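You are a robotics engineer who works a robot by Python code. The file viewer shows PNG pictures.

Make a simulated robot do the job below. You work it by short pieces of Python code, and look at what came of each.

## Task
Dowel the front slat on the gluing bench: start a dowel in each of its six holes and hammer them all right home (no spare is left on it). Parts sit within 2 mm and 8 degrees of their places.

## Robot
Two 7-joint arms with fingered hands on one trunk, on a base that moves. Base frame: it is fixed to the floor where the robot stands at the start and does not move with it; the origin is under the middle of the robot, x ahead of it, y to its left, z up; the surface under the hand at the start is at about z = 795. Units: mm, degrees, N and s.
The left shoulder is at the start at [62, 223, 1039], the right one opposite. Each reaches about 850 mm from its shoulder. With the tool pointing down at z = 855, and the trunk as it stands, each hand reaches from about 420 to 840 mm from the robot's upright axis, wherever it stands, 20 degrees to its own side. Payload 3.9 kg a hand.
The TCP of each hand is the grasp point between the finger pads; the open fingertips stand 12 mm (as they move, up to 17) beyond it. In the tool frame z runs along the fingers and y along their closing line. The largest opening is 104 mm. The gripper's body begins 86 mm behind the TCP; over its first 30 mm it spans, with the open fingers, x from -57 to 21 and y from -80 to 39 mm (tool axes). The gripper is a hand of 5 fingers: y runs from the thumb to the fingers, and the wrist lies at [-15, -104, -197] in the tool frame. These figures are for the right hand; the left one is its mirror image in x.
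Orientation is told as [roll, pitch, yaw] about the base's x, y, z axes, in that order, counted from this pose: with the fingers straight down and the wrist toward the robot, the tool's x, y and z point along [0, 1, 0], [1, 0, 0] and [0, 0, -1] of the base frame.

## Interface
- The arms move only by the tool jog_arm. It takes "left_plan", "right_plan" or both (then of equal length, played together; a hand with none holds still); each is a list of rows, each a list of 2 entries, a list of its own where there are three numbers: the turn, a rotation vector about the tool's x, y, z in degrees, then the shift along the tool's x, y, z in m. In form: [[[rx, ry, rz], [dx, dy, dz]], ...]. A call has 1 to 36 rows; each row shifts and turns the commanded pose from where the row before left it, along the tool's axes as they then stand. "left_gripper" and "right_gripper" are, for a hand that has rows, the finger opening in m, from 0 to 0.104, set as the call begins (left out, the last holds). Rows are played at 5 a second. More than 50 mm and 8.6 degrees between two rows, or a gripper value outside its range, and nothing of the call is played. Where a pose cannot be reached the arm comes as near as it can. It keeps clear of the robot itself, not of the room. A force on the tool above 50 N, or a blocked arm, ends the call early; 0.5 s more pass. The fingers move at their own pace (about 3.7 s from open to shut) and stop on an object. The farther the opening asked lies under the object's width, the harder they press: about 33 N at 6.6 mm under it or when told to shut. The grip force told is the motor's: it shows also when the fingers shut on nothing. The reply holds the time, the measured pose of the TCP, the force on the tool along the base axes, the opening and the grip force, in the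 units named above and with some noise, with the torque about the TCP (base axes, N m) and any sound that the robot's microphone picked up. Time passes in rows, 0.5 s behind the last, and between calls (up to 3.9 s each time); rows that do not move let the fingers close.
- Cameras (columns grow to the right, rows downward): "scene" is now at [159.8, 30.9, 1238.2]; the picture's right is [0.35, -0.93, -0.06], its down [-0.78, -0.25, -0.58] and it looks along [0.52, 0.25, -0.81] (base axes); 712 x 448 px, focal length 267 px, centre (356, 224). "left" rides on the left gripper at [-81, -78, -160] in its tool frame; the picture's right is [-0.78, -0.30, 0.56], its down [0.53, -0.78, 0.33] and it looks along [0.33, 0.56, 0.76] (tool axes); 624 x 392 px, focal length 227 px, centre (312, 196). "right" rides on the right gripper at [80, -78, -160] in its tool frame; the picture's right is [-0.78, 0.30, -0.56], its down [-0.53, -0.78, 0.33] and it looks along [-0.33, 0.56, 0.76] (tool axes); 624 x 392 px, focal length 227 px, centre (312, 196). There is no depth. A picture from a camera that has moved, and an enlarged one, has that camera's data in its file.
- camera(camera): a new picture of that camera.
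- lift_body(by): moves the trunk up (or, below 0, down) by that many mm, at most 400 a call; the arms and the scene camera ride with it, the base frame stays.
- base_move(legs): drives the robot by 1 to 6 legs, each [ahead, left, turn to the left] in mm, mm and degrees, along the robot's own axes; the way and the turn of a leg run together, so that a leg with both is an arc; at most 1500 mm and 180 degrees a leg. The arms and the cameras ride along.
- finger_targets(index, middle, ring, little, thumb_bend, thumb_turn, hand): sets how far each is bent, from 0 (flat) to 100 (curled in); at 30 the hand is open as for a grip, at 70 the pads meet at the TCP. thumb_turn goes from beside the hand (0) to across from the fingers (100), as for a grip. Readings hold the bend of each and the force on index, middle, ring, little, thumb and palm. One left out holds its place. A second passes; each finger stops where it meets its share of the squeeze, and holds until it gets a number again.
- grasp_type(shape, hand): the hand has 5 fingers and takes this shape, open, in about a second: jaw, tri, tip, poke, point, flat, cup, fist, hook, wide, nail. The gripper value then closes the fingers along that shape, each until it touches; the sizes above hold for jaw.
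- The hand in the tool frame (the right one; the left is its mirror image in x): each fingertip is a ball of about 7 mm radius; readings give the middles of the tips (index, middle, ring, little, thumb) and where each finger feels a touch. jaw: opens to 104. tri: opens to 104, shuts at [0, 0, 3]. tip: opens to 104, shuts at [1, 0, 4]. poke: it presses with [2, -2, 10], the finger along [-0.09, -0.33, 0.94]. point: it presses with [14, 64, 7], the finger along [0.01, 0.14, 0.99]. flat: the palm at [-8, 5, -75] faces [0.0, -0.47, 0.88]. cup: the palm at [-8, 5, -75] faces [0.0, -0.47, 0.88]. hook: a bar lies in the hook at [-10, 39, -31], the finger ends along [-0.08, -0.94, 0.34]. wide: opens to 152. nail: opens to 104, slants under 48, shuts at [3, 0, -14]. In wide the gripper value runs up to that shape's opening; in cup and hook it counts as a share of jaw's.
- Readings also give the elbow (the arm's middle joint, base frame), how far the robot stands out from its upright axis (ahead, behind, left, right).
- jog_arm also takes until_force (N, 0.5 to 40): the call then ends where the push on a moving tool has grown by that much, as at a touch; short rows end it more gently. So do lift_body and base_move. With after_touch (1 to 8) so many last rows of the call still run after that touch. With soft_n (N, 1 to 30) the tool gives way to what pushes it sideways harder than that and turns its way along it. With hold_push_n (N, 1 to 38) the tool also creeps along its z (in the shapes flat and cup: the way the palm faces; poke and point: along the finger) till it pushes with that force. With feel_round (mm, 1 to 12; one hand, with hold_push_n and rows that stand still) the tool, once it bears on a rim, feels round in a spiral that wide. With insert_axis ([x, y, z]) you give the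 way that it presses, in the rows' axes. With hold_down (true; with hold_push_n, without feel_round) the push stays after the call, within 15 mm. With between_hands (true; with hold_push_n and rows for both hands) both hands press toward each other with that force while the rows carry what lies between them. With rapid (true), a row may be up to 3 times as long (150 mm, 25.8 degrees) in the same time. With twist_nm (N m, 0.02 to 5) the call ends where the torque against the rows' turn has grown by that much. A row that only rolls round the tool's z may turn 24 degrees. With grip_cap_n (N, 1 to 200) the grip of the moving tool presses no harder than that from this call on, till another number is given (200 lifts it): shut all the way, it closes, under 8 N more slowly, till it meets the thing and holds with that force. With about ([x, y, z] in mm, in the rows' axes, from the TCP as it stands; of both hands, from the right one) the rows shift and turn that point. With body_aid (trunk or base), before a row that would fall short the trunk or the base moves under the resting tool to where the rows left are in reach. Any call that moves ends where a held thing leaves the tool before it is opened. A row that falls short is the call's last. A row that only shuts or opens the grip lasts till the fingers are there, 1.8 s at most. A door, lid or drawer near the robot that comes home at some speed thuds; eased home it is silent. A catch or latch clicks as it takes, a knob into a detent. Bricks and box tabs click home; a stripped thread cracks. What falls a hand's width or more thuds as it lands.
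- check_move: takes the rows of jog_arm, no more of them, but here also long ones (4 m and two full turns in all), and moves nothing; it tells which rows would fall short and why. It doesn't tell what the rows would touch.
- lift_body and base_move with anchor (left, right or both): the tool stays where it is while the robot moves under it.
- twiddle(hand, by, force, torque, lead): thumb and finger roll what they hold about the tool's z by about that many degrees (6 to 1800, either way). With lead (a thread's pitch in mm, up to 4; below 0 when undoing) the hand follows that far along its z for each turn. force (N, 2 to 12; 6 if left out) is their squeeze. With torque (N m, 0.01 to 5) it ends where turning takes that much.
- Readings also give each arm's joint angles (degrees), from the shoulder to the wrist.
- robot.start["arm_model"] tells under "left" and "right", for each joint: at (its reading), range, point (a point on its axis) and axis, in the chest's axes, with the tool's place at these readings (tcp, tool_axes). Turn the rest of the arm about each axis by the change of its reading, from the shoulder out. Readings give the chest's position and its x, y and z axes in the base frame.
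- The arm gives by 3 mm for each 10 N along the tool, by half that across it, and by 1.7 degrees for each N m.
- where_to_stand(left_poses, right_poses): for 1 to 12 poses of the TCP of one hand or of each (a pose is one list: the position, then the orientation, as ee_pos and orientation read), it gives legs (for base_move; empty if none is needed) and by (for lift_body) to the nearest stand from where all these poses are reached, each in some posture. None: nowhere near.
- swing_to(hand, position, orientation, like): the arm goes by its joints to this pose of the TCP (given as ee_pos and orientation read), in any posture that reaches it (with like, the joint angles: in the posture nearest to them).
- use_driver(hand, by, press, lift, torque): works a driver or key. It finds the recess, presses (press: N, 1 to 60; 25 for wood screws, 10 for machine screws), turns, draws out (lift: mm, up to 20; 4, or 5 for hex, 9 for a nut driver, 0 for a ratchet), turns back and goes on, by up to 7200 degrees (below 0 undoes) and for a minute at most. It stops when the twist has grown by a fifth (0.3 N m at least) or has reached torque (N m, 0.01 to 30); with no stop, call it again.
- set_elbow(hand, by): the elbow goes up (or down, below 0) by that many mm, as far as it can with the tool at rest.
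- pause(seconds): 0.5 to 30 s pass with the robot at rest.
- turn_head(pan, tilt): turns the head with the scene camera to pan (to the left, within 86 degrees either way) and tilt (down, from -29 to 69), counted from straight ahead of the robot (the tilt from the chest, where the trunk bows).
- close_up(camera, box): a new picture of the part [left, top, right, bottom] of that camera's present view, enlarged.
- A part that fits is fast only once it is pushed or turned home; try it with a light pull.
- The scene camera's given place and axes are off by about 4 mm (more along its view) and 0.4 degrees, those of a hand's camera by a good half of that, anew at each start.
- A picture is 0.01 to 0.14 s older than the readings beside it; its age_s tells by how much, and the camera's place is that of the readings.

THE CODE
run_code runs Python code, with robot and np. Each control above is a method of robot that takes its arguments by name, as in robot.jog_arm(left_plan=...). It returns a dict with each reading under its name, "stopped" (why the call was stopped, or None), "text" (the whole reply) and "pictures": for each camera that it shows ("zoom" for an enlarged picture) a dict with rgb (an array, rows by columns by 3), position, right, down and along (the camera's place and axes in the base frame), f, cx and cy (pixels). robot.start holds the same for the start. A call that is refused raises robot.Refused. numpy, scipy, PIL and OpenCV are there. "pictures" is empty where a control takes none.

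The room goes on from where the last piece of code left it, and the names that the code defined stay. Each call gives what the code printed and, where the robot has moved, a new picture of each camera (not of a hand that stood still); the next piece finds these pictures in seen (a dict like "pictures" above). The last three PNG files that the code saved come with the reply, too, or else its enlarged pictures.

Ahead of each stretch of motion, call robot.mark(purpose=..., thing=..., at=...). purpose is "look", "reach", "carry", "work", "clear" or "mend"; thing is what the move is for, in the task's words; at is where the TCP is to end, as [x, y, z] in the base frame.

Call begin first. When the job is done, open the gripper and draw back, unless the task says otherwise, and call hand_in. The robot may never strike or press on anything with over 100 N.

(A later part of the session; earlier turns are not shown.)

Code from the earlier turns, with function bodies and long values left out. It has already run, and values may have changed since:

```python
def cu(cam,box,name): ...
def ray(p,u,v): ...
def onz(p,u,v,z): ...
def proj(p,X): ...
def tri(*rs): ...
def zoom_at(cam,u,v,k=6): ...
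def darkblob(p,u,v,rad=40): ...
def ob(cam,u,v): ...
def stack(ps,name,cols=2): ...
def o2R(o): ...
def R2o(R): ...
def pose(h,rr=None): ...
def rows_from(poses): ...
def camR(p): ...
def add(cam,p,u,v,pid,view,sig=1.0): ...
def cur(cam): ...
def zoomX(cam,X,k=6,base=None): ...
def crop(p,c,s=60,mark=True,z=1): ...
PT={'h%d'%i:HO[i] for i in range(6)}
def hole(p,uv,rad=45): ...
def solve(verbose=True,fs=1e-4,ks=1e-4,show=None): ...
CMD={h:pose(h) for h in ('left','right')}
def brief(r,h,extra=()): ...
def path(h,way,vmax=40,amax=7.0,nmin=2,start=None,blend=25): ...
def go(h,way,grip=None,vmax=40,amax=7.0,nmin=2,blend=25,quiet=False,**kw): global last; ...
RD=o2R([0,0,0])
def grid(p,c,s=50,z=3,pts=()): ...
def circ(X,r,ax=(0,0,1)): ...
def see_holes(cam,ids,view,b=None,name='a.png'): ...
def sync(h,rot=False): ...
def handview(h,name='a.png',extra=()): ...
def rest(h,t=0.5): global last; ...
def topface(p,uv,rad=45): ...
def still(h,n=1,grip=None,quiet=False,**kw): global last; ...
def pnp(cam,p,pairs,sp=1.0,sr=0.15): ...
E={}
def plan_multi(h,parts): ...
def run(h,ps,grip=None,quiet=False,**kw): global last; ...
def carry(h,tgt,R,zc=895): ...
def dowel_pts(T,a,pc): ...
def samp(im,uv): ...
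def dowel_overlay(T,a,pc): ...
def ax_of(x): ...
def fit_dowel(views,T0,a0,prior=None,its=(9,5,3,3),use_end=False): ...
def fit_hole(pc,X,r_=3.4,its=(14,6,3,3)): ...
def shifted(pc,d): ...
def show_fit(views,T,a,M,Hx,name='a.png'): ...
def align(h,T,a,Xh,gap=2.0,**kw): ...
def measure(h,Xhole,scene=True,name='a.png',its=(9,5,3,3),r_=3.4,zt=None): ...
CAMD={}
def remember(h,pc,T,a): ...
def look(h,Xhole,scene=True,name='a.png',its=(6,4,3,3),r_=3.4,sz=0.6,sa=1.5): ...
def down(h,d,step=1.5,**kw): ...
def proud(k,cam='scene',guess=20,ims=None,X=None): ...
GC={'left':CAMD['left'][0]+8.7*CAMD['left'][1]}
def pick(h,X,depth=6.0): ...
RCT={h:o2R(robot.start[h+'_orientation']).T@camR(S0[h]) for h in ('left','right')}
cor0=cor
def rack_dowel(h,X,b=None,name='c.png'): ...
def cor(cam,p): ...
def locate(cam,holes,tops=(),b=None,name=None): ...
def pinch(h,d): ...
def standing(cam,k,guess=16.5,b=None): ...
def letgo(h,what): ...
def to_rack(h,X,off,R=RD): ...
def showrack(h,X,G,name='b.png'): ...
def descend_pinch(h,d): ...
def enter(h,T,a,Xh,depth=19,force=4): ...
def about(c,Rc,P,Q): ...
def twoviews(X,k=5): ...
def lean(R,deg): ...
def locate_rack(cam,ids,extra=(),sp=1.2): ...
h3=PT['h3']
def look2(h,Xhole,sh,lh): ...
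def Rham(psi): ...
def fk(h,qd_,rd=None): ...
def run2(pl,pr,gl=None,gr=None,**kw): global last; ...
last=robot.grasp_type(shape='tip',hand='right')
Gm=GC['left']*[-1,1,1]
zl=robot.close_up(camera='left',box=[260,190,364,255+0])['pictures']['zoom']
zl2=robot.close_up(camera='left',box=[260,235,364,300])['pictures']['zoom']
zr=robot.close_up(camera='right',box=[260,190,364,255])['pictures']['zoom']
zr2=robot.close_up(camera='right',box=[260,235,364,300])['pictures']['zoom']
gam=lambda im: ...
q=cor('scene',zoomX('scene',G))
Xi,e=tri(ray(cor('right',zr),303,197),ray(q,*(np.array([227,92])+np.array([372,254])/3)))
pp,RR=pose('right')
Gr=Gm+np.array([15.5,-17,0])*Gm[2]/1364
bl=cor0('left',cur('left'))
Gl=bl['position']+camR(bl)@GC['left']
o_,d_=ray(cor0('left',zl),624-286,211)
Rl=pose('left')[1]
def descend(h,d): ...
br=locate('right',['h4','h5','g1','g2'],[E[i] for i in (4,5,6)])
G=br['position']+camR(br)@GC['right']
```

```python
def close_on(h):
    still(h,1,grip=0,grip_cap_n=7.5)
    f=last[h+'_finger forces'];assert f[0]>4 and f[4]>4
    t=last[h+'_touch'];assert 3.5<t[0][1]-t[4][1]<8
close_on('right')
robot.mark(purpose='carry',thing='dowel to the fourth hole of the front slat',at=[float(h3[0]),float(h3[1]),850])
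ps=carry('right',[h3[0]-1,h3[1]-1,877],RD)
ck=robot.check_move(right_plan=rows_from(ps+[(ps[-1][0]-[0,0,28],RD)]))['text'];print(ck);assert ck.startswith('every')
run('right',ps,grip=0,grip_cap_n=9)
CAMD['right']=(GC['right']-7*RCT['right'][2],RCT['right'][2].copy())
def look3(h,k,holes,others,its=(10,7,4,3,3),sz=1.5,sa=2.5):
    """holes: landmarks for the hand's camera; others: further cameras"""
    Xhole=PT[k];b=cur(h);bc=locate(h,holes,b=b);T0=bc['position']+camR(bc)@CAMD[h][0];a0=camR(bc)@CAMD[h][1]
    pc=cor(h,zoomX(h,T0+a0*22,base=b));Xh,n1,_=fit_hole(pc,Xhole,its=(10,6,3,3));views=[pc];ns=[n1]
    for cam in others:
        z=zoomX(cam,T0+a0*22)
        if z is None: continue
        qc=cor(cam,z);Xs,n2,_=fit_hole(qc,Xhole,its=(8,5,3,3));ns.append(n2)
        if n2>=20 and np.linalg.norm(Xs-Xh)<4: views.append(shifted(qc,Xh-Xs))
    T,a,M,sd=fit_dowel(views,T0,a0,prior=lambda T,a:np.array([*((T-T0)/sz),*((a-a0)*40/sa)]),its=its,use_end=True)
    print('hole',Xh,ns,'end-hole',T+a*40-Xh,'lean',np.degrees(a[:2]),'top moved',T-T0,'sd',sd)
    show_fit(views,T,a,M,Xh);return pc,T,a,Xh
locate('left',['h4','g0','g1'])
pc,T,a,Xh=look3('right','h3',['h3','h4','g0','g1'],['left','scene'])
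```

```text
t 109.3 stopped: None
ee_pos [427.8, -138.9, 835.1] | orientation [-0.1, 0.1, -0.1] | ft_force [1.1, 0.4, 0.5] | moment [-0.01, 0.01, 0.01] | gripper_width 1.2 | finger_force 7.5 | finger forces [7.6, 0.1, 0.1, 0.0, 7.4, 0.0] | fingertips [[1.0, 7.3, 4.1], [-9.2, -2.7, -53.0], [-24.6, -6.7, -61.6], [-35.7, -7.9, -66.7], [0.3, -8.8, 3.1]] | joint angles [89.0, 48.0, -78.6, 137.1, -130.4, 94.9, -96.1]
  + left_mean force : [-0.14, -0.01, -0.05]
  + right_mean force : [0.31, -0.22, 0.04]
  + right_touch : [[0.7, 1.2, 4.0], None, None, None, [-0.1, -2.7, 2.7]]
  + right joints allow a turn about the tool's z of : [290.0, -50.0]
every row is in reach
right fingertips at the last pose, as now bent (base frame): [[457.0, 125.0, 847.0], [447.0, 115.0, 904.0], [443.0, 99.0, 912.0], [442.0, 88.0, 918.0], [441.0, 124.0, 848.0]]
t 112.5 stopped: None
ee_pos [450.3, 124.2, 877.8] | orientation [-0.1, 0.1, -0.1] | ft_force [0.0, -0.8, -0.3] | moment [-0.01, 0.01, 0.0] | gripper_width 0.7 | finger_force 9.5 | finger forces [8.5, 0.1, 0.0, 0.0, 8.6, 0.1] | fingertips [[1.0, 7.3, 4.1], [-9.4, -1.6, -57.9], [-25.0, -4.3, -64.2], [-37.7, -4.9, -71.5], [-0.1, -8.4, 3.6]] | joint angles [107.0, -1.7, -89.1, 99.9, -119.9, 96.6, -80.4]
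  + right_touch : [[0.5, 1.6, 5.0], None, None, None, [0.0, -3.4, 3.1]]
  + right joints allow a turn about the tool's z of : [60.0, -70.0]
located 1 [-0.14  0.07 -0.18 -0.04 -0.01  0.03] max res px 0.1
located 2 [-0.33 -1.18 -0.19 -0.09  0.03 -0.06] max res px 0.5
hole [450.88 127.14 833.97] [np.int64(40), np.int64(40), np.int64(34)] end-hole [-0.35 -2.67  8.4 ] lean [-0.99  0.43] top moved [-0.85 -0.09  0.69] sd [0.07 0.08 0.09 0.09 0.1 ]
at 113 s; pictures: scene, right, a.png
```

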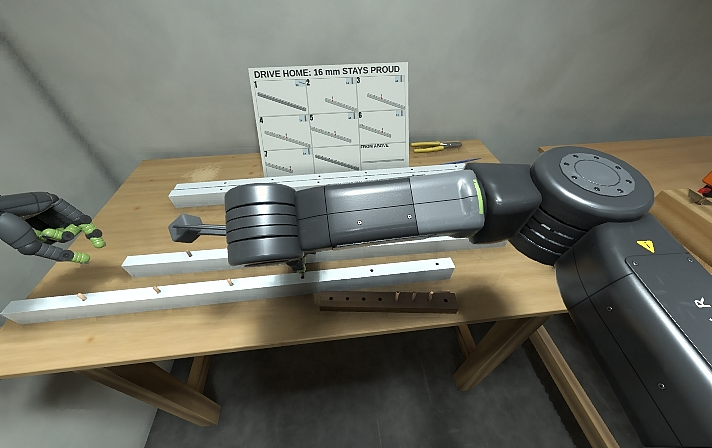

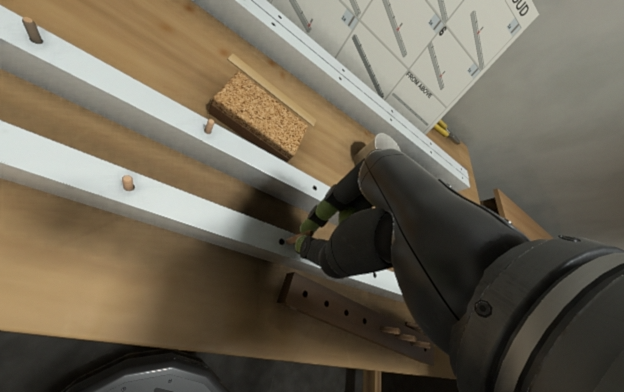

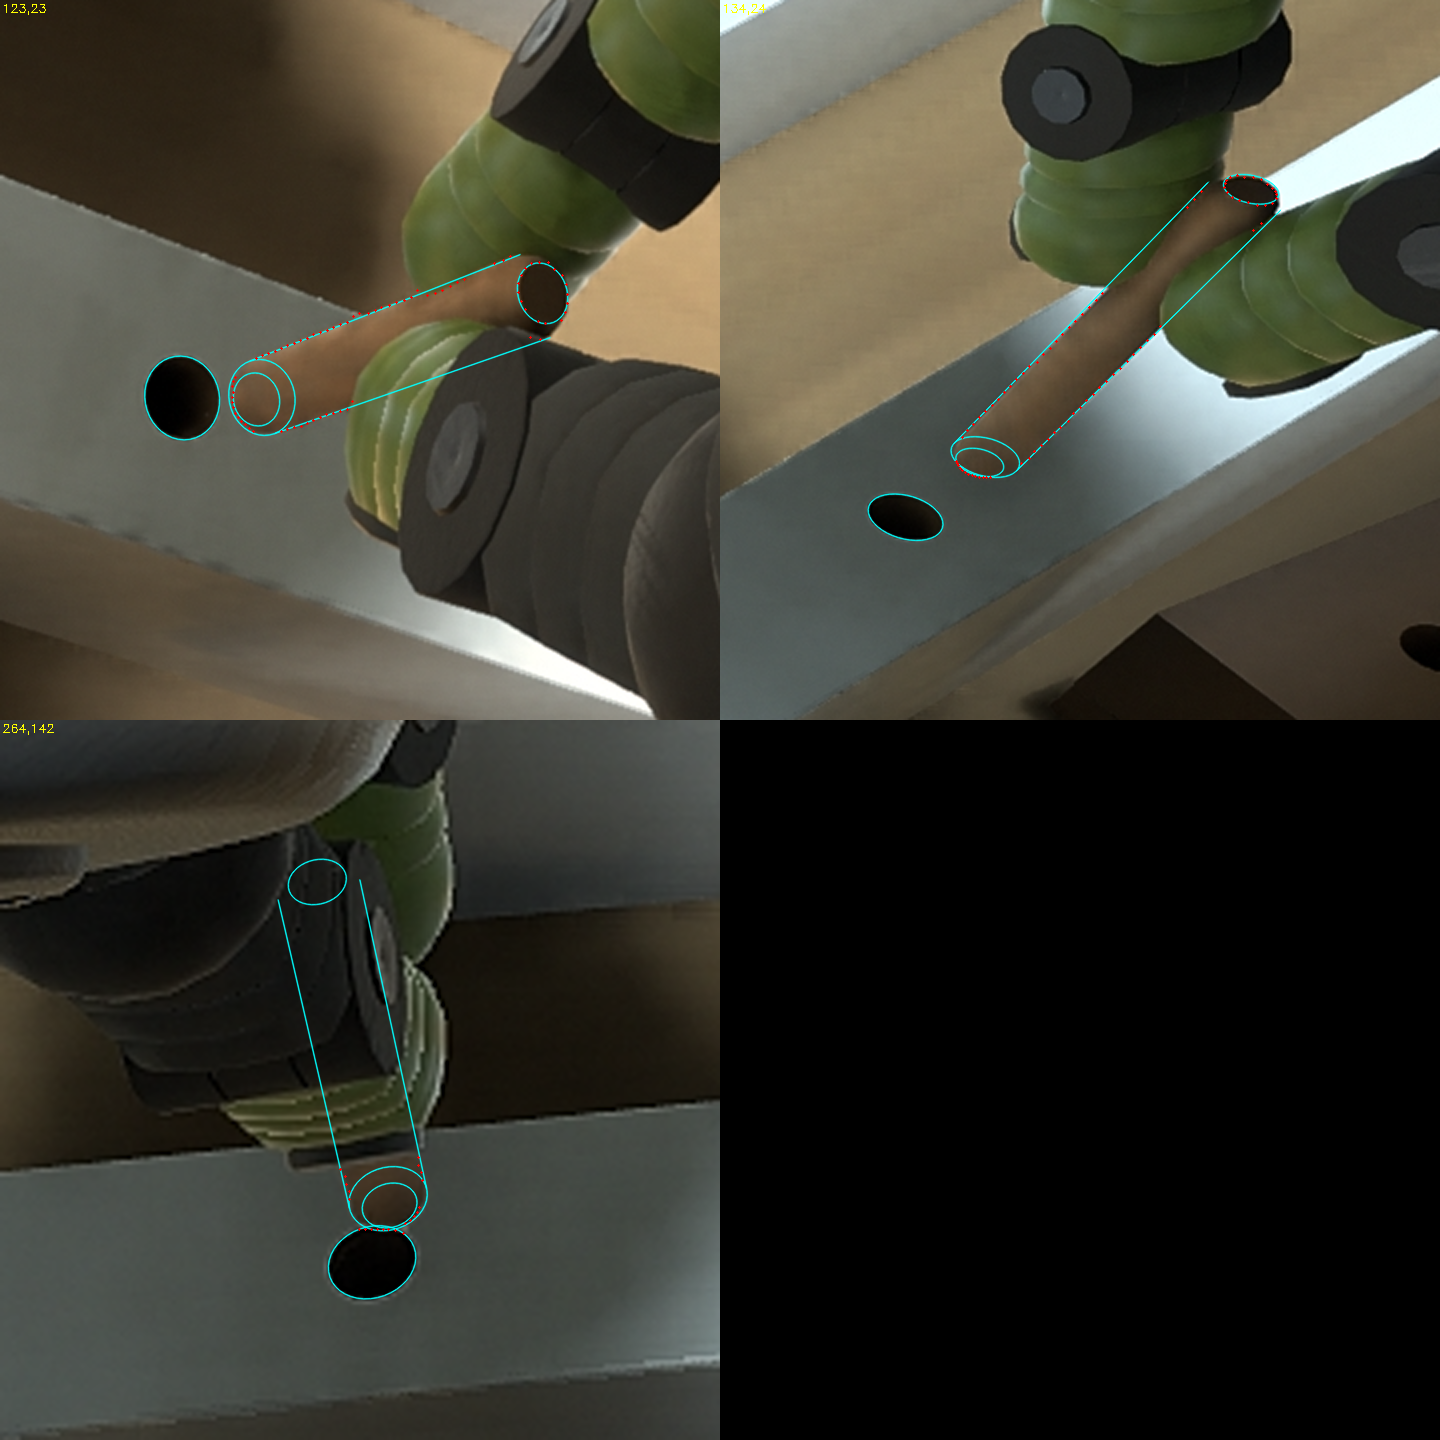

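```python
remember('right',pc,T,a)
align('right',T,a,Xh,gap=3.0,vmax=8)
pc,T,a,Xh=look3('right','h3',['g0'],['left','scene'],its=(6,4,3,3),sz=.7,sa=1.0)
```

```text
t 113.3 stopped: None
ee_pos [449.2, 126.4, 872.1] | orientation [-0.1, -0.8, 0.1] | ft_force [-0.3, 0.5, 0.3] | moment [0.01, 0.0, 0.0] | gripper_width 0.7 | finger_force 8.5 | finger forces [8.5, 0.0, 0.1, 0.1, 8.4, 0.0] | fingertips [[1.0, 7.3, 4.1], [-9.4, -1.6, -57.9], [-25.0, -4.3, -64.2], [-37.7, -4.9, -71.5], [-0.1, -8.4, 3.6]] | joint angles [106.7, -2.3, -90.0, 100.1, -121.0, 96.5, -79.5]
  + right_touch : [[1.4, 2.2, 4.0], None, None, None, [0.1, -3.4, 2.4]]
  + right joints allow a turn about the tool's z of : [60.0, -70.0]
located 1 [-0.14 -0.08 -0.08 -0.02 -0.    0.  ] max res px 0.0
hole [450.87 126.98 833.97] [np.int64(25), np.int64(31), np.int64(30)] end-hole [-0.17  0.84  3.5 ] lean [-0.05  0.4 ] top moved [-0.02  0.03  0.09] sd [0.07 0.09 0.1  0.09 0.1 ]
at 113 s; pictures: scene, right, a.png
```

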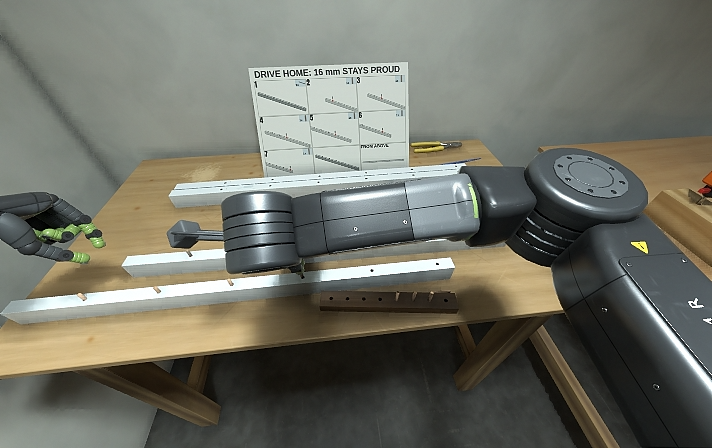

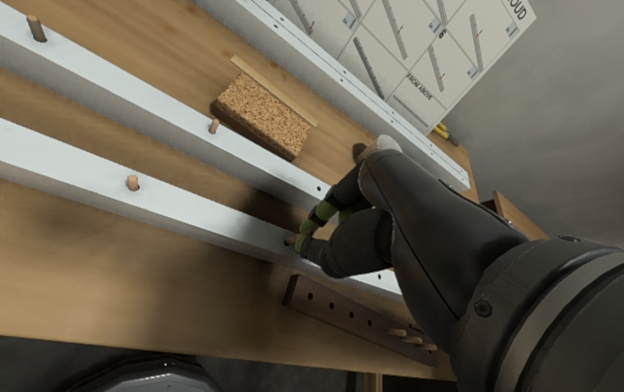

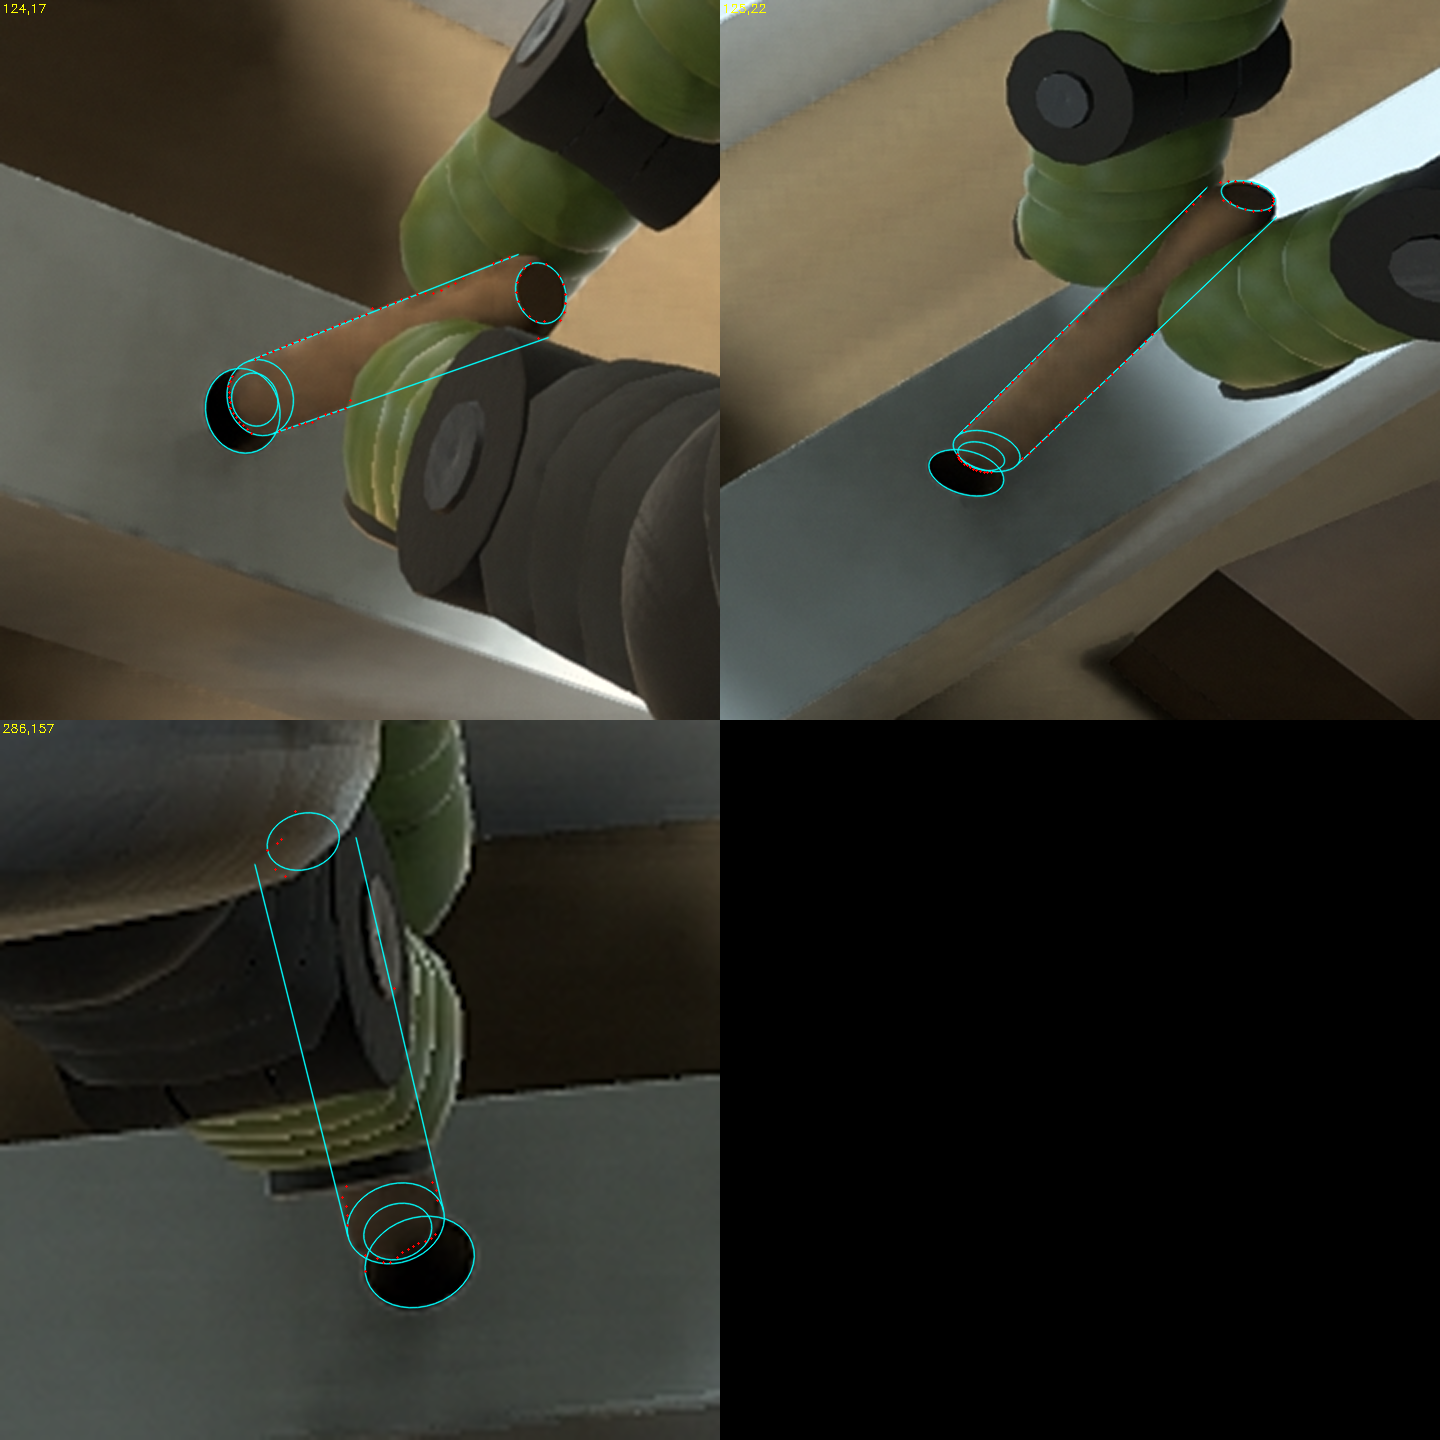

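```python
remember('right',pc,T,a)
def dip(h,T,a,Xh,to=-1.0,gain=.8):
    c,Rc=CMD[h];e=T+a*40-Xh;tot=e[2]-to;n=max(2,int(np.ceil(tot/1.3)))
    run(h,[(c,Rc)]+[(c+[-gain*e[0],-gain*e[1],-tot*k/n],Rc) for k in range(1,n+1)],until_force=2.5)
robot.mark(purpose='work',thing='start the dowel in the fourth hole',at=[449.5,126,850])
dip('right',T,a,Xh)
def peek(h,k,cams):
    ims=[]
    for cam in cams:
        z=zoomX(cam,PT[k]+[0,0,15])
        if z is None: continue
        q=cor(cam,z);ims.append(grid(q,proj(q,PT[k]+[0,0,15]),125,2))
    stack(ims,'a.png',3)
peek('right','h3',['right','left','scene'])
```

```text
t 114.5 stopped: None
ee_pos [450.6, 127.3, 868.1] | orientation [-0.1, -0.8, 0.0] | ft_force [-0.2, -0.6, 0.1] | moment [0.0, 0.0, -0.02] | gripper_width 1.6 | finger_force 9.0 | finger forces [9.2, 0.0, 0.1, 0.0, 9.3, 0.0] | fingertips [[1.0, 7.3, 4.1], [-9.4, -1.6, -57.9], [-25.1, -3.8, -64.5], [-37.7, -4.9, -71.5], [-0.1, -8.4, 3.6]] | joint angles [106.4, -2.2, -90.4, 100.2, -121.4, 96.3, -79.3]
  + right_touch : [[0.9, 3.6, 4.2], None, None, None, [0.8, -2.6, 2.8]]
  + right joints allow a turn about the tool's z of : [60.0, -70.0]
at 115 s; pictures: scene, right, a.png
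```

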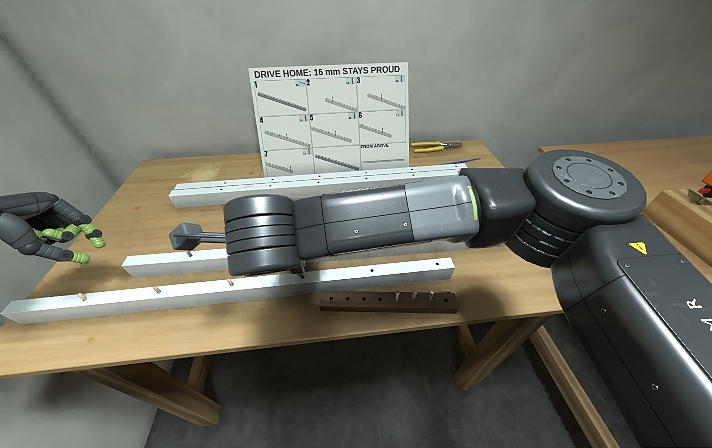

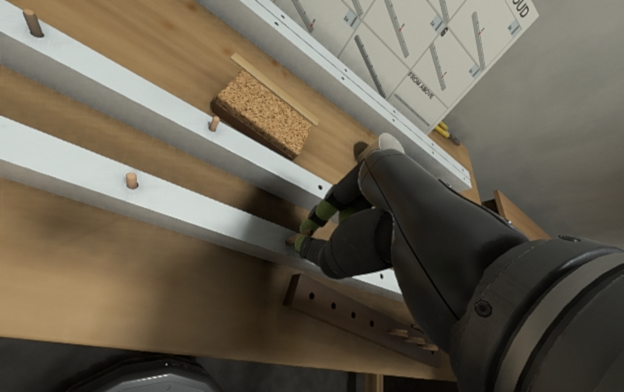

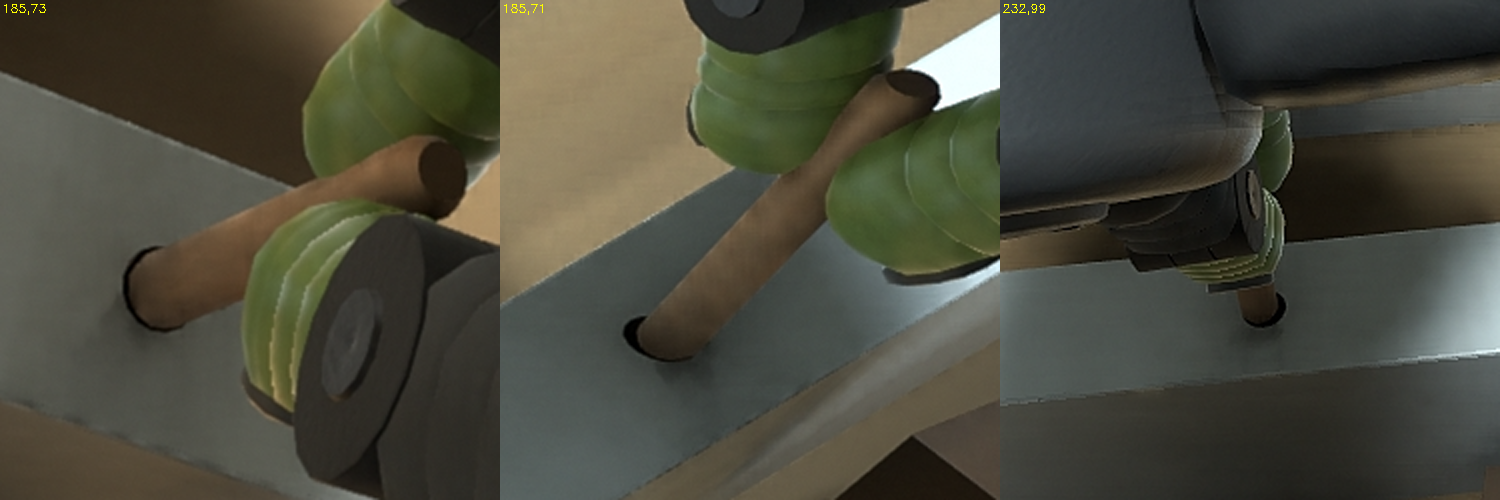

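```python
def feed(h,depth=17,dx=0,dy=0):
    c,Rc=CMD[h];zs=[1.2,2.6,4.5]+list(np.linspace(7.5,depth,max(2,int((depth-7.5)/3)+1)))
    run(h,[(c,Rc)]+[(c+[dx,dy,-z],Rc) for z in zs],until_force=3)
    return last['stopped'] is None and last[h+'_finger forces'][0]>4
ok=feed('right',17,dx=.3)
peek('right','h3',['right','left','scene'])
if ok:
    letgo('right','dowel in the fourth hole')
    to_rack('right',E[6],(-1,0))
    br=locate('right',['h4','h5','g0','g1','g2'],[E[i] for i in (4,5)])
    G=br['position']+camR(br)@GC['right'];print(E[6]-G);showrack('right',E[6],G)
```

```text
t 116.3 stopped: None
ee_pos [451.3, 125.2, 852.2] | orientation [-0.1, -0.8, 0.0] | ft_force [0.1, 0.6, -0.1] | moment [0.0, 0.02, 0.0] | gripper_width 1.6 | finger_force 8.7 | finger forces [9.0, 0.0, 0.0, 0.0, 9.1, 0.0] | fingertips [[1.0, 7.3, 4.1], [-9.4, -1.6, -57.9], [-25.1, -3.8, -64.5], [-37.7, -4.9, -71.5], [-0.1, -8.4, 3.6]] | joint angles [105.0, -2.2, -92.2, 100.3, -123.0, 95.1, -78.4]
  + right_touch : [[1.0, 3.5, 3.5], None, None, None, [1.8, -2.3, 3.7]]
  + right joints allow a turn about the tool's z of : [70.0, -70.0]
[0.0, 0.1, 0.0, 0.0, 0.0, 0.0] [0.1, -0.3, -0.7] []
t 120.3 stopped: None
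ee_pos [428.8, -112.1, 857.7] | orientation [-0.1, -0.2, 0.1] | ft_force [-0.9, -0.6, 0.4] | moment [-0.04, 0.0, 0.0] | gripper_width 14.5 | finger_force 0.0 | finger forces [0.1, 0.0, 0.0, 0.1, 0.1, 0.1] | fingertips [[0.2, 15.0, 4.2], [-7.7, -3.8, -46.9], [-25.6, -7.0, -55.1], [-35.3, -8.5, -61.9], [0.3, -14.8, 2.5]] | joint angles [103.6, 43.1, -89.6, 135.2, -123.7, 91.3, -88.5]
  + right joints allow a turn about the tool's z of : [290.0, -60.0]
located 4 [-0.01 -0.74 -0.8  -0.28  0.09 -0.19] max res px 2.8
[ -2.56   4.38 -15.88]
at 120 s; pictures: scene, right, a.png, b.png
```

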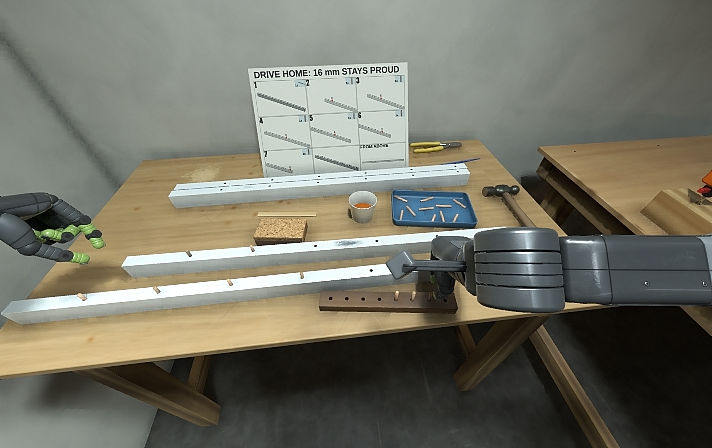

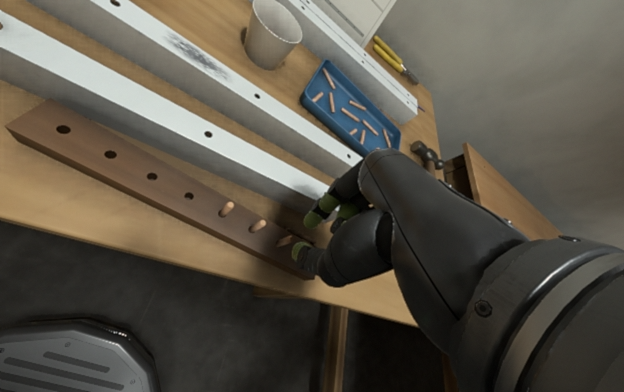

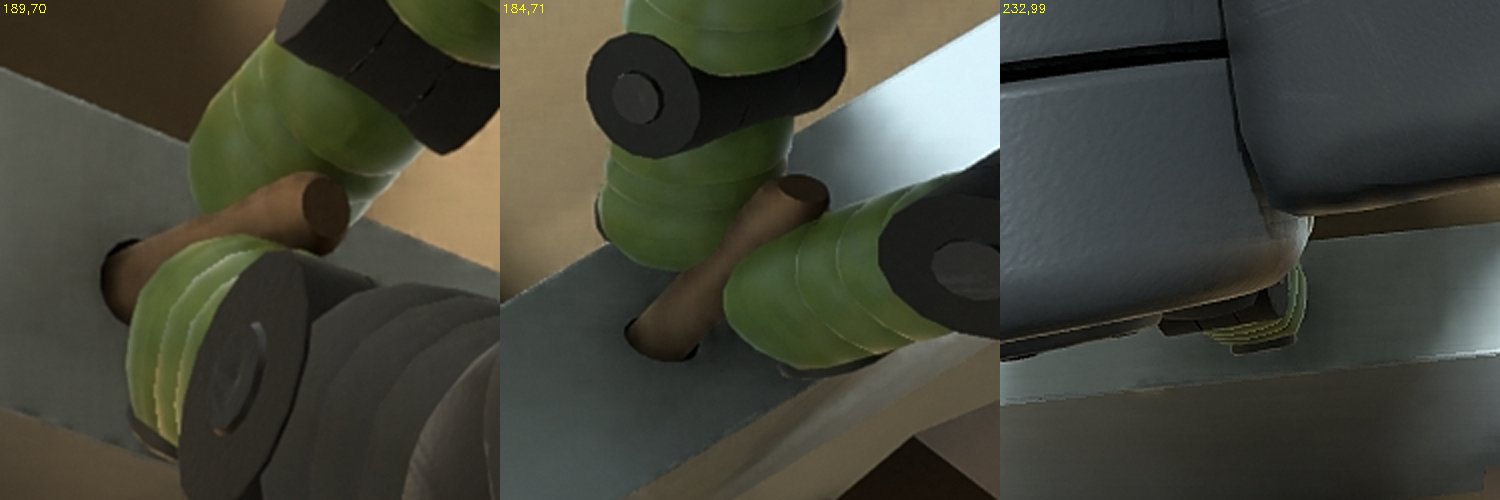

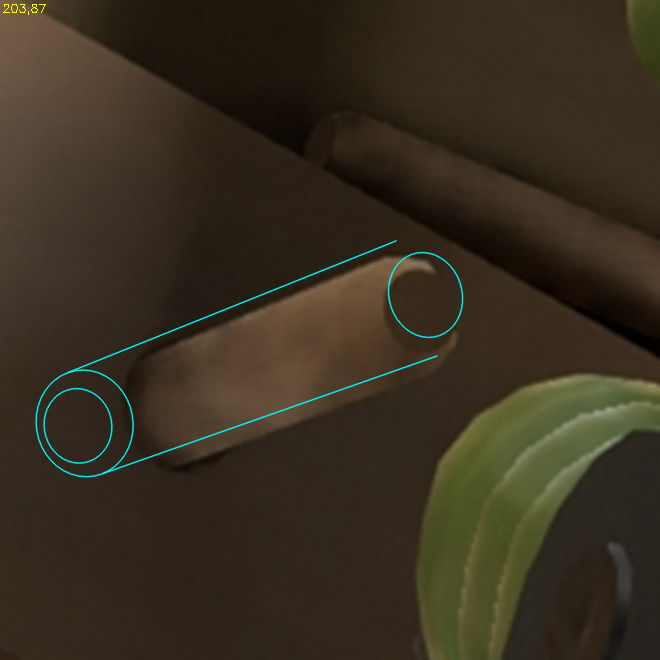

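```python
pz=zoomX('right',E[6]-[0,0,10])
br=locate('right',['h4','g0','g1','g2'],name='c.png')
E[6]=onz(cor('right',pz),*(np.array([203,87])+np.array([421,308])/3),839.3)
for i in (4,5):
    qr=cor('right',zoomX('right',E[i]));c,n=topface(qr,proj(qr,E[i]));X=onz(qr,*c,839.3);print(i,n,X-E[i]);E[i]=X
G=br['position']+camR(br)@GC['right'];d=E[6]-G;print(E[6],d)
assert np.abs(d[:2]).max()<6
descend('right',d+[-1.6,-0.3,-7.2])
br=locate('right',['h4','h5','g1','g2'],[E[i] for i in (4,5)])
G=br['position']+camR(br)@GC['right'];print(E[6]-G);showrack('right',E[6],G)
```

```text
located 3 [-1.49 -1.25 -0.5  -0.12  0.06 -0.06] max res px 0.5
4 688 [-1.27 -0.09  0.  ]
5 562 [-1.63 -0.2   0.  ]
[ 427.54 -108.72  839.3 ] [ -3.1    4.25 -16.21]
t 121.6 stopped: None
ee_pos [423.5, -107.0, 835.1] | orientation [-0.1, -0.2, 0.0] | ft_force [0.0, -0.8, 0.4] | moment [0.01, -0.04, -0.03] | gripper_width 14.5 | finger_force 0.1 | finger forces [0.1, 0.0, 0.0, 0.1, 0.0, 0.0] | fingertips [[0.2, 15.0, 4.2], [-7.7, -3.8, -46.9], [-25.6, -7.0, -55.1], [-35.3, -8.5, -61.9], [0.3, -14.8, 2.5]] | joint angles [100.9, 41.9, -91.8, 136.0, -128.0, 91.3, -86.1]
  + right joints allow a turn about the tool's z of : [290.0, -60.0]
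located 5 [-0.05 -0.84  0.14 -0.05  0.02 -0.11] max res px 0.6
[ 2.24 -1.03  5.8 ]
at 122 s; pictures: scene, right, c.png, b.png
```

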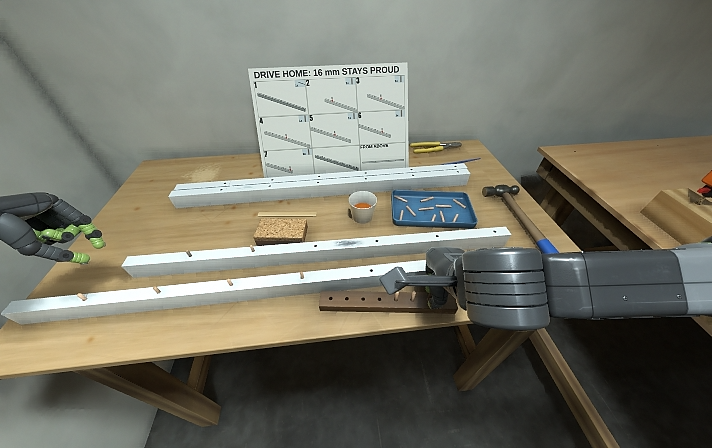

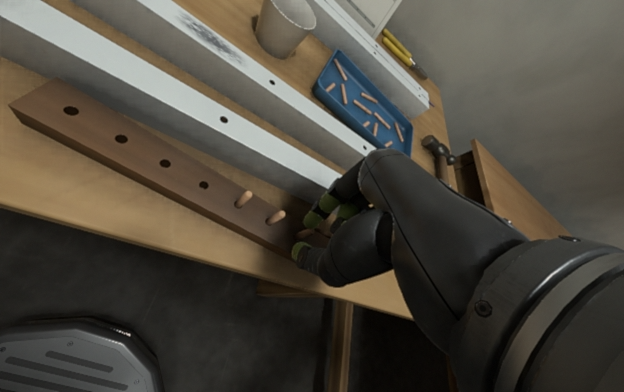

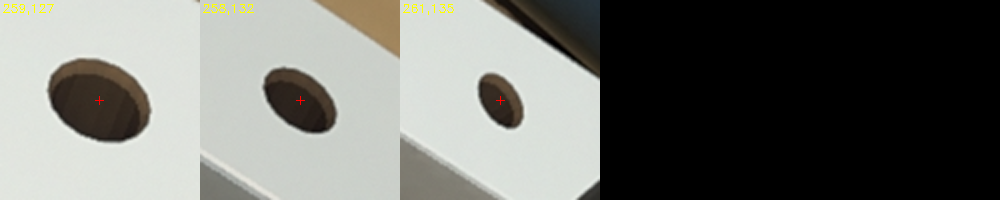

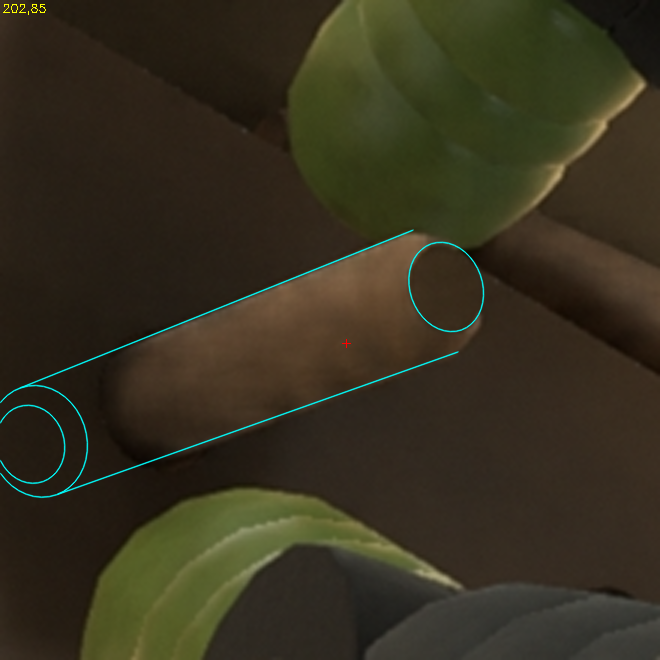

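```python
def pinch(h,d):
    c0,Rc=CMD[h]
    run(h,[(c0,Rc)]+[(c0+d,Rc)]*6,grip=0,grip_cap_n=7.5)
    f=last[h+'_finger forces'];assert f[0]>4 and f[4]>4
    t=last[h+'_touch'];assert 3.3<t[0][1]-t[4][1]<8
pinch('right',np.array([0,-.8,-1.2]))
h4=PT['h4']
robot.mark(purpose='carry',thing='dowel to the fifth hole of the front slat',at=[float(h4[0]),float(h4[1]),851])
ps=carry('right',[h4[0]-1,h4[1],877],RD)
run('right',ps,grip=0,grip_cap_n=9)
CAMD['right']=(GC['right']-7*RCT['right'][2],RCT['right'][2].copy())
pc,T,a,Xh=look3('right','h4',['h4','g0','g1'],['left','scene'])
```

```text
t 123.3 stopped: None
ee_pos [423.7, -108.4, 834.7] | orientation [-0.1, -0.1, 0.0] | ft_force [1.3, 0.5, 0.1] | moment [-0.01, 0.0, 0.02] | gripper_width 5.3 | finger_force 7.7 | finger forces [5.8, 0.1, 0.0, 0.0, 5.5, 0.0] | fingertips [[2.3, 6.4, 4.5], [-8.7, -4.7, -55.3], [-23.6, -8.1, -62.7], [-35.6, -7.6, -68.7], [-0.7, -10.2, 1.7]] | joint angles [100.7, 42.0, -92.0, 135.9, -128.3, 91.1, -86.1]
  + left_mean force : [-0.15, 0.11, -0.06]
  + right_mean force : [0.32, 0.12, 0.06]
  + right_touch : [[0.7, 2.3, 3.5], None, None, None, [0.5, -3.6, 2.8]]
  + right joints allow a turn about the tool's z of : [290.0, -60.0]
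t 125.6 stopped: None
ee_pos [469.8, -5.3, 877.5] | orientation [-0.1, 0.1, 0.2] | ft_force [-0.5, -0.1, 0.1] | moment [-0.02, 0.0, -0.01] | gripper_width 3.7 | finger_force 9.3 | finger forces [7.4, 0.0, 0.0, 0.0, 7.4, 0.1] | fingertips [[0.6, 6.1, 3.6], [-7.5, -3.0, -59.4], [-25.2, -4.8, -64.6], [-36.8, -4.8, -71.0], [0.8, -10.9, 2.3]] | joint angles [105.6, 21.6, -88.2, 116.7, -121.1, 94.1, -86.6]
  + right_touch : [[1.3, 1.5, 1.5], None, None, None, [0.6, -3.8, 3.0]]
  + right joints allow a turn about the tool's z of : [300.0, -60.0]
located 3 [ 0.36 -0.39 -0.43 -0.01  0.07 -0.04] max res px 0.4
hole [472.91  -2.26 833.98] [np.int64(40), np.int64(32)] end-hole [-3.22 -2.95  8.91] lean [-1.18 -0.35] top moved [-1.5  -0.03  0.85] sd [0.15 0.15 0.26 0.09 0.11]
at 126 s; pictures: scene, right, a.png
```

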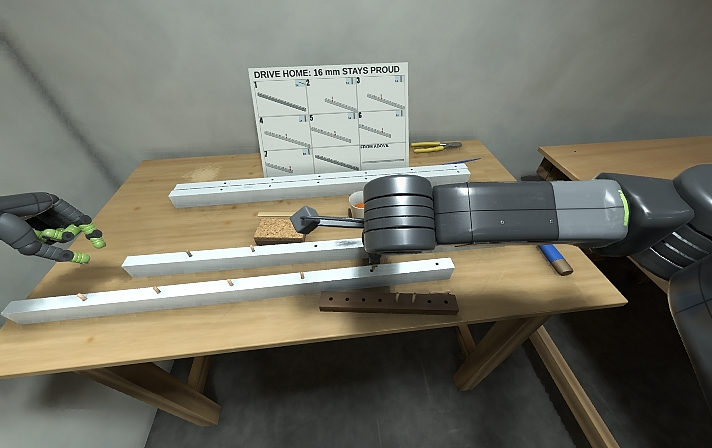

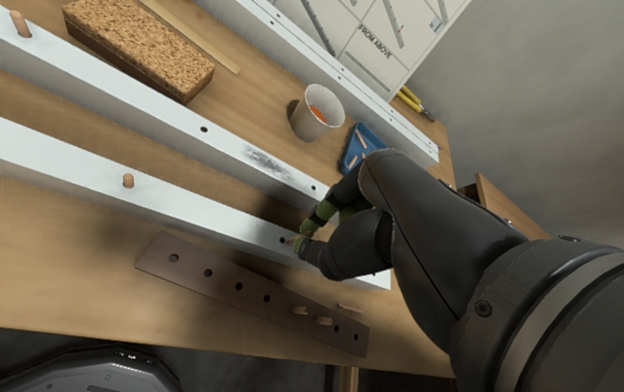

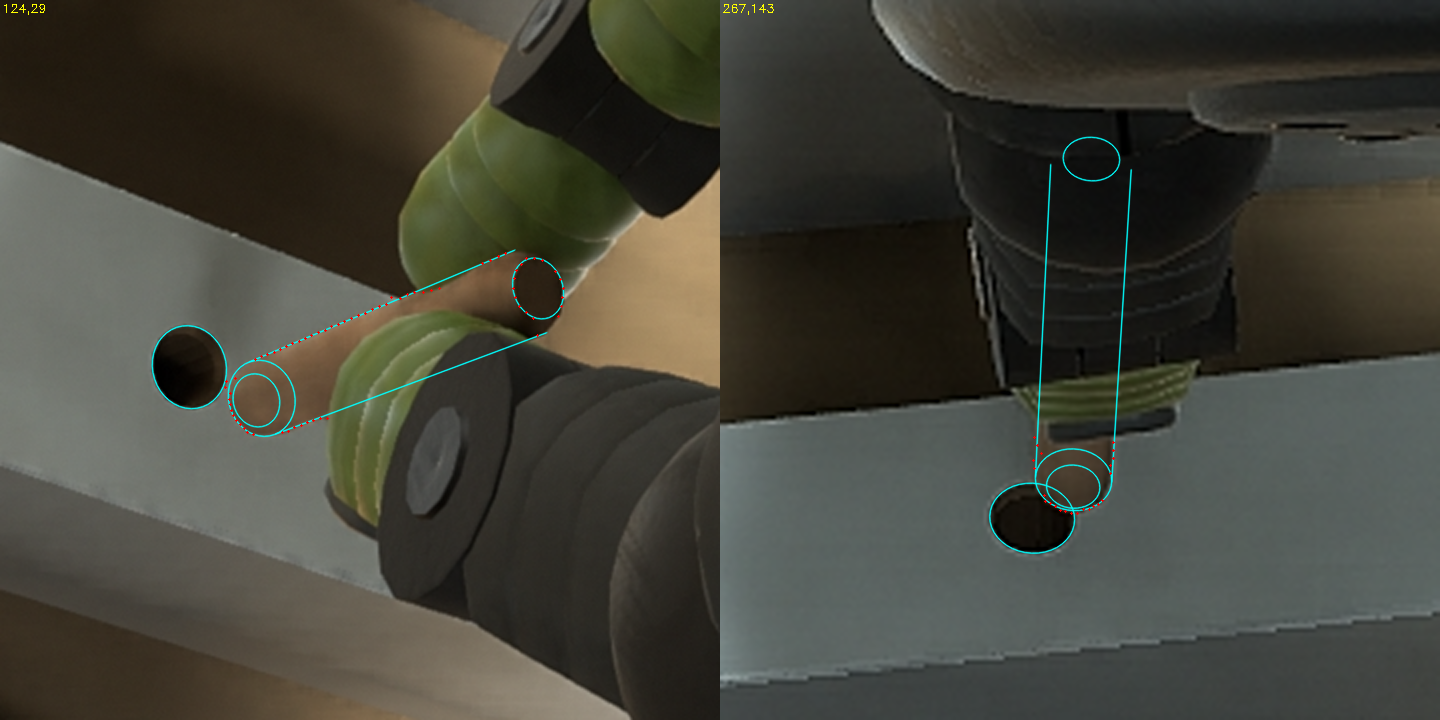

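```python
remember('right',pc,T,a)
align('right',T,a,Xh,gap=3.0,vmax=8)
pc,T,a,Xh=look3('right','h4',['g0','g1'],['scene'],its=(6,4,3,3),sz=.7,sa=1.0)
```

```text
t 126.6 stopped: None
ee_pos [474.9, -2.7, 872.3] | orientation [0.5, -1.1, 0.2] | ft_force [0.5, 1.0, -0.2] | moment [0.02, -0.02, -0.04] | gripper_width 3.7 | finger_force 9.8 | finger forces [7.6, 0.0, 0.1, 0.0, 7.5, 0.1] | fingertips [[0.6, 6.1, 3.6], [-7.5, -3.0, -59.4], [-25.2, -4.8, -64.6], [-36.8, -4.8, -71.0], [0.8, -10.9, 2.3]] | joint angles [104.9, 21.5, -89.0, 116.6, -123.1, 93.1, -86.0]
  + right_touch : [[0.7, 2.1, 3.3], None, None, None, [0.7, -4.1, 4.0]]
  + right joints allow a turn about the tool's z of : [300.0, -60.0]
located 2 [-1.33 -0.18  0.58 -0.06  0.02 -0.07] max res px 0.5
hole [473.05  -2.35 833.98] [np.int64(27), np.int64(31)] end-hole [1.11 0.16 3.72] lean [-0.31  0.29] top moved [-0.01  0.05  0.07] sd [0.15 0.14 0.25 0.1  0.1 ]
at 127 s; pictures: scene, right, a.png
```

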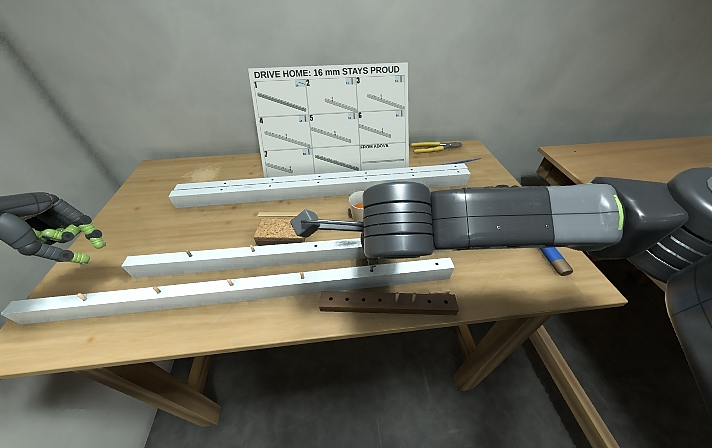

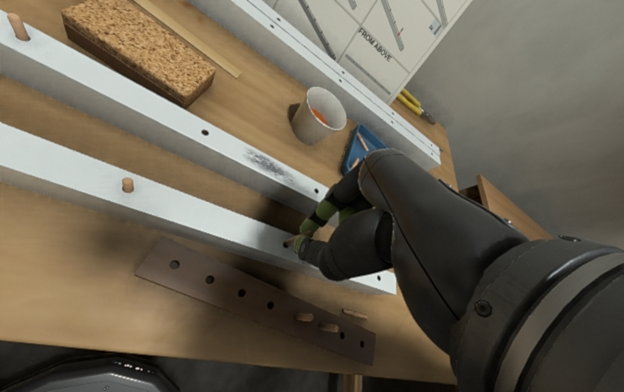

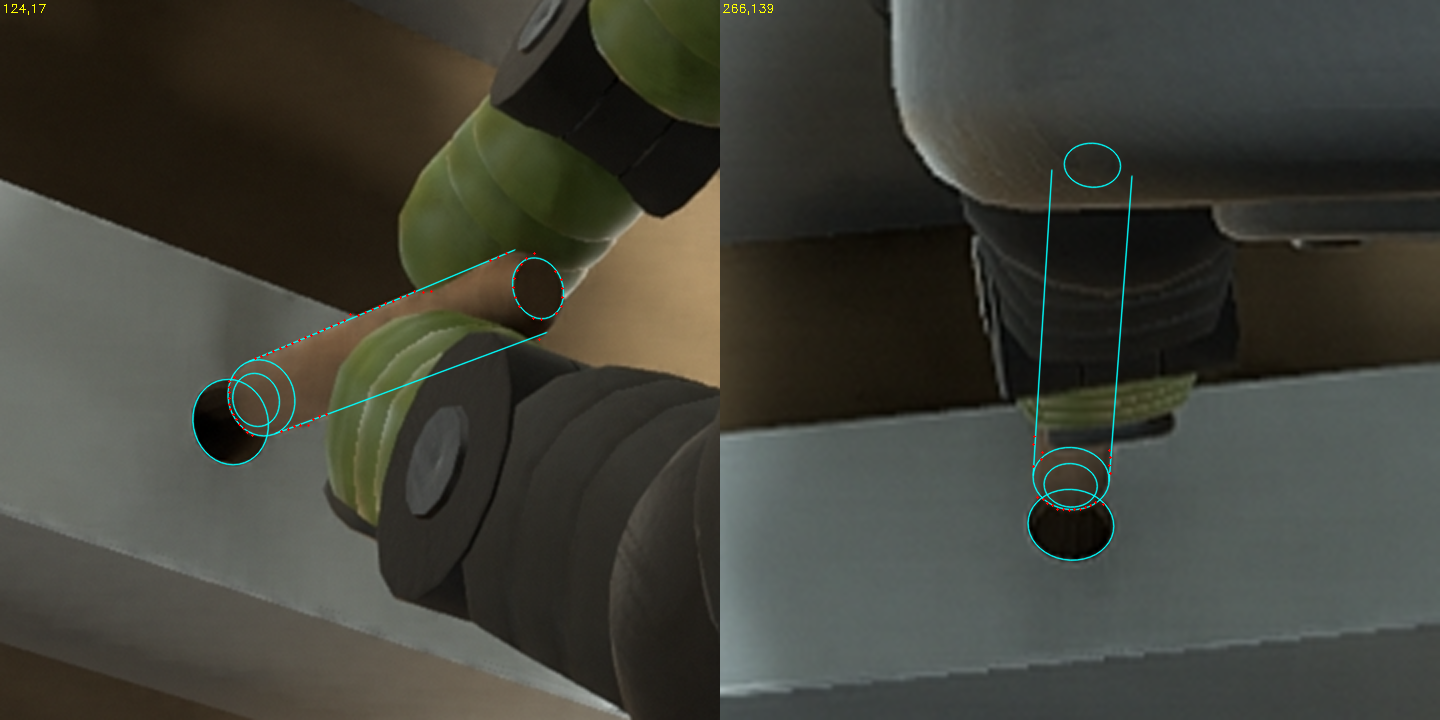

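```python
remember('right',pc,T,a)
robot.mark(purpose='work',thing='start the dowel in the fifth hole',at=[473.5,-3,851])
dip('right',T,a,Xh)
peek('right','h4',['right','scene'])
br=locate('right',['g0','g1','h5'])
qr=cor('right',zoomX('right',[452,-132,798.5]));stack([qr],'b.png',1)
```

```text
t 127.8 stopped: None
ee_pos [473.8, -2.8, 868.0] | orientation [0.5, -1.1, 0.2] | ft_force [0.1, -0.7, 0.5] | moment [-0.04, 0.0, 0.01] | gripper_width 3.7 | finger_force 9.3 | finger forces [7.5, 0.1, 0.1, 0.0, 7.5, 0.0] | fingertips [[0.6, 6.1, 3.6], [-7.5, -3.0, -59.4], [-25.2, -4.8, -64.6], [-36.8, -4.8, -71.0], [0.8, -10.9, 2.3]] | joint angles [104.4, 21.5, -89.4, 116.8, -123.8, 92.9, -85.7]
  + right_touch : [[1.2, 0.4, 2.9], None, None, None, [0.8, -3.6, 3.1]]
  + right joints allow a turn about the tool's z of : [300.0, -60.0]
located 3 [-0.55 -0.46 -0.28 -0.03  0.02 -0.08] max res px 0.3
at 128 s; pictures: scene, right, a.png, b.png
```

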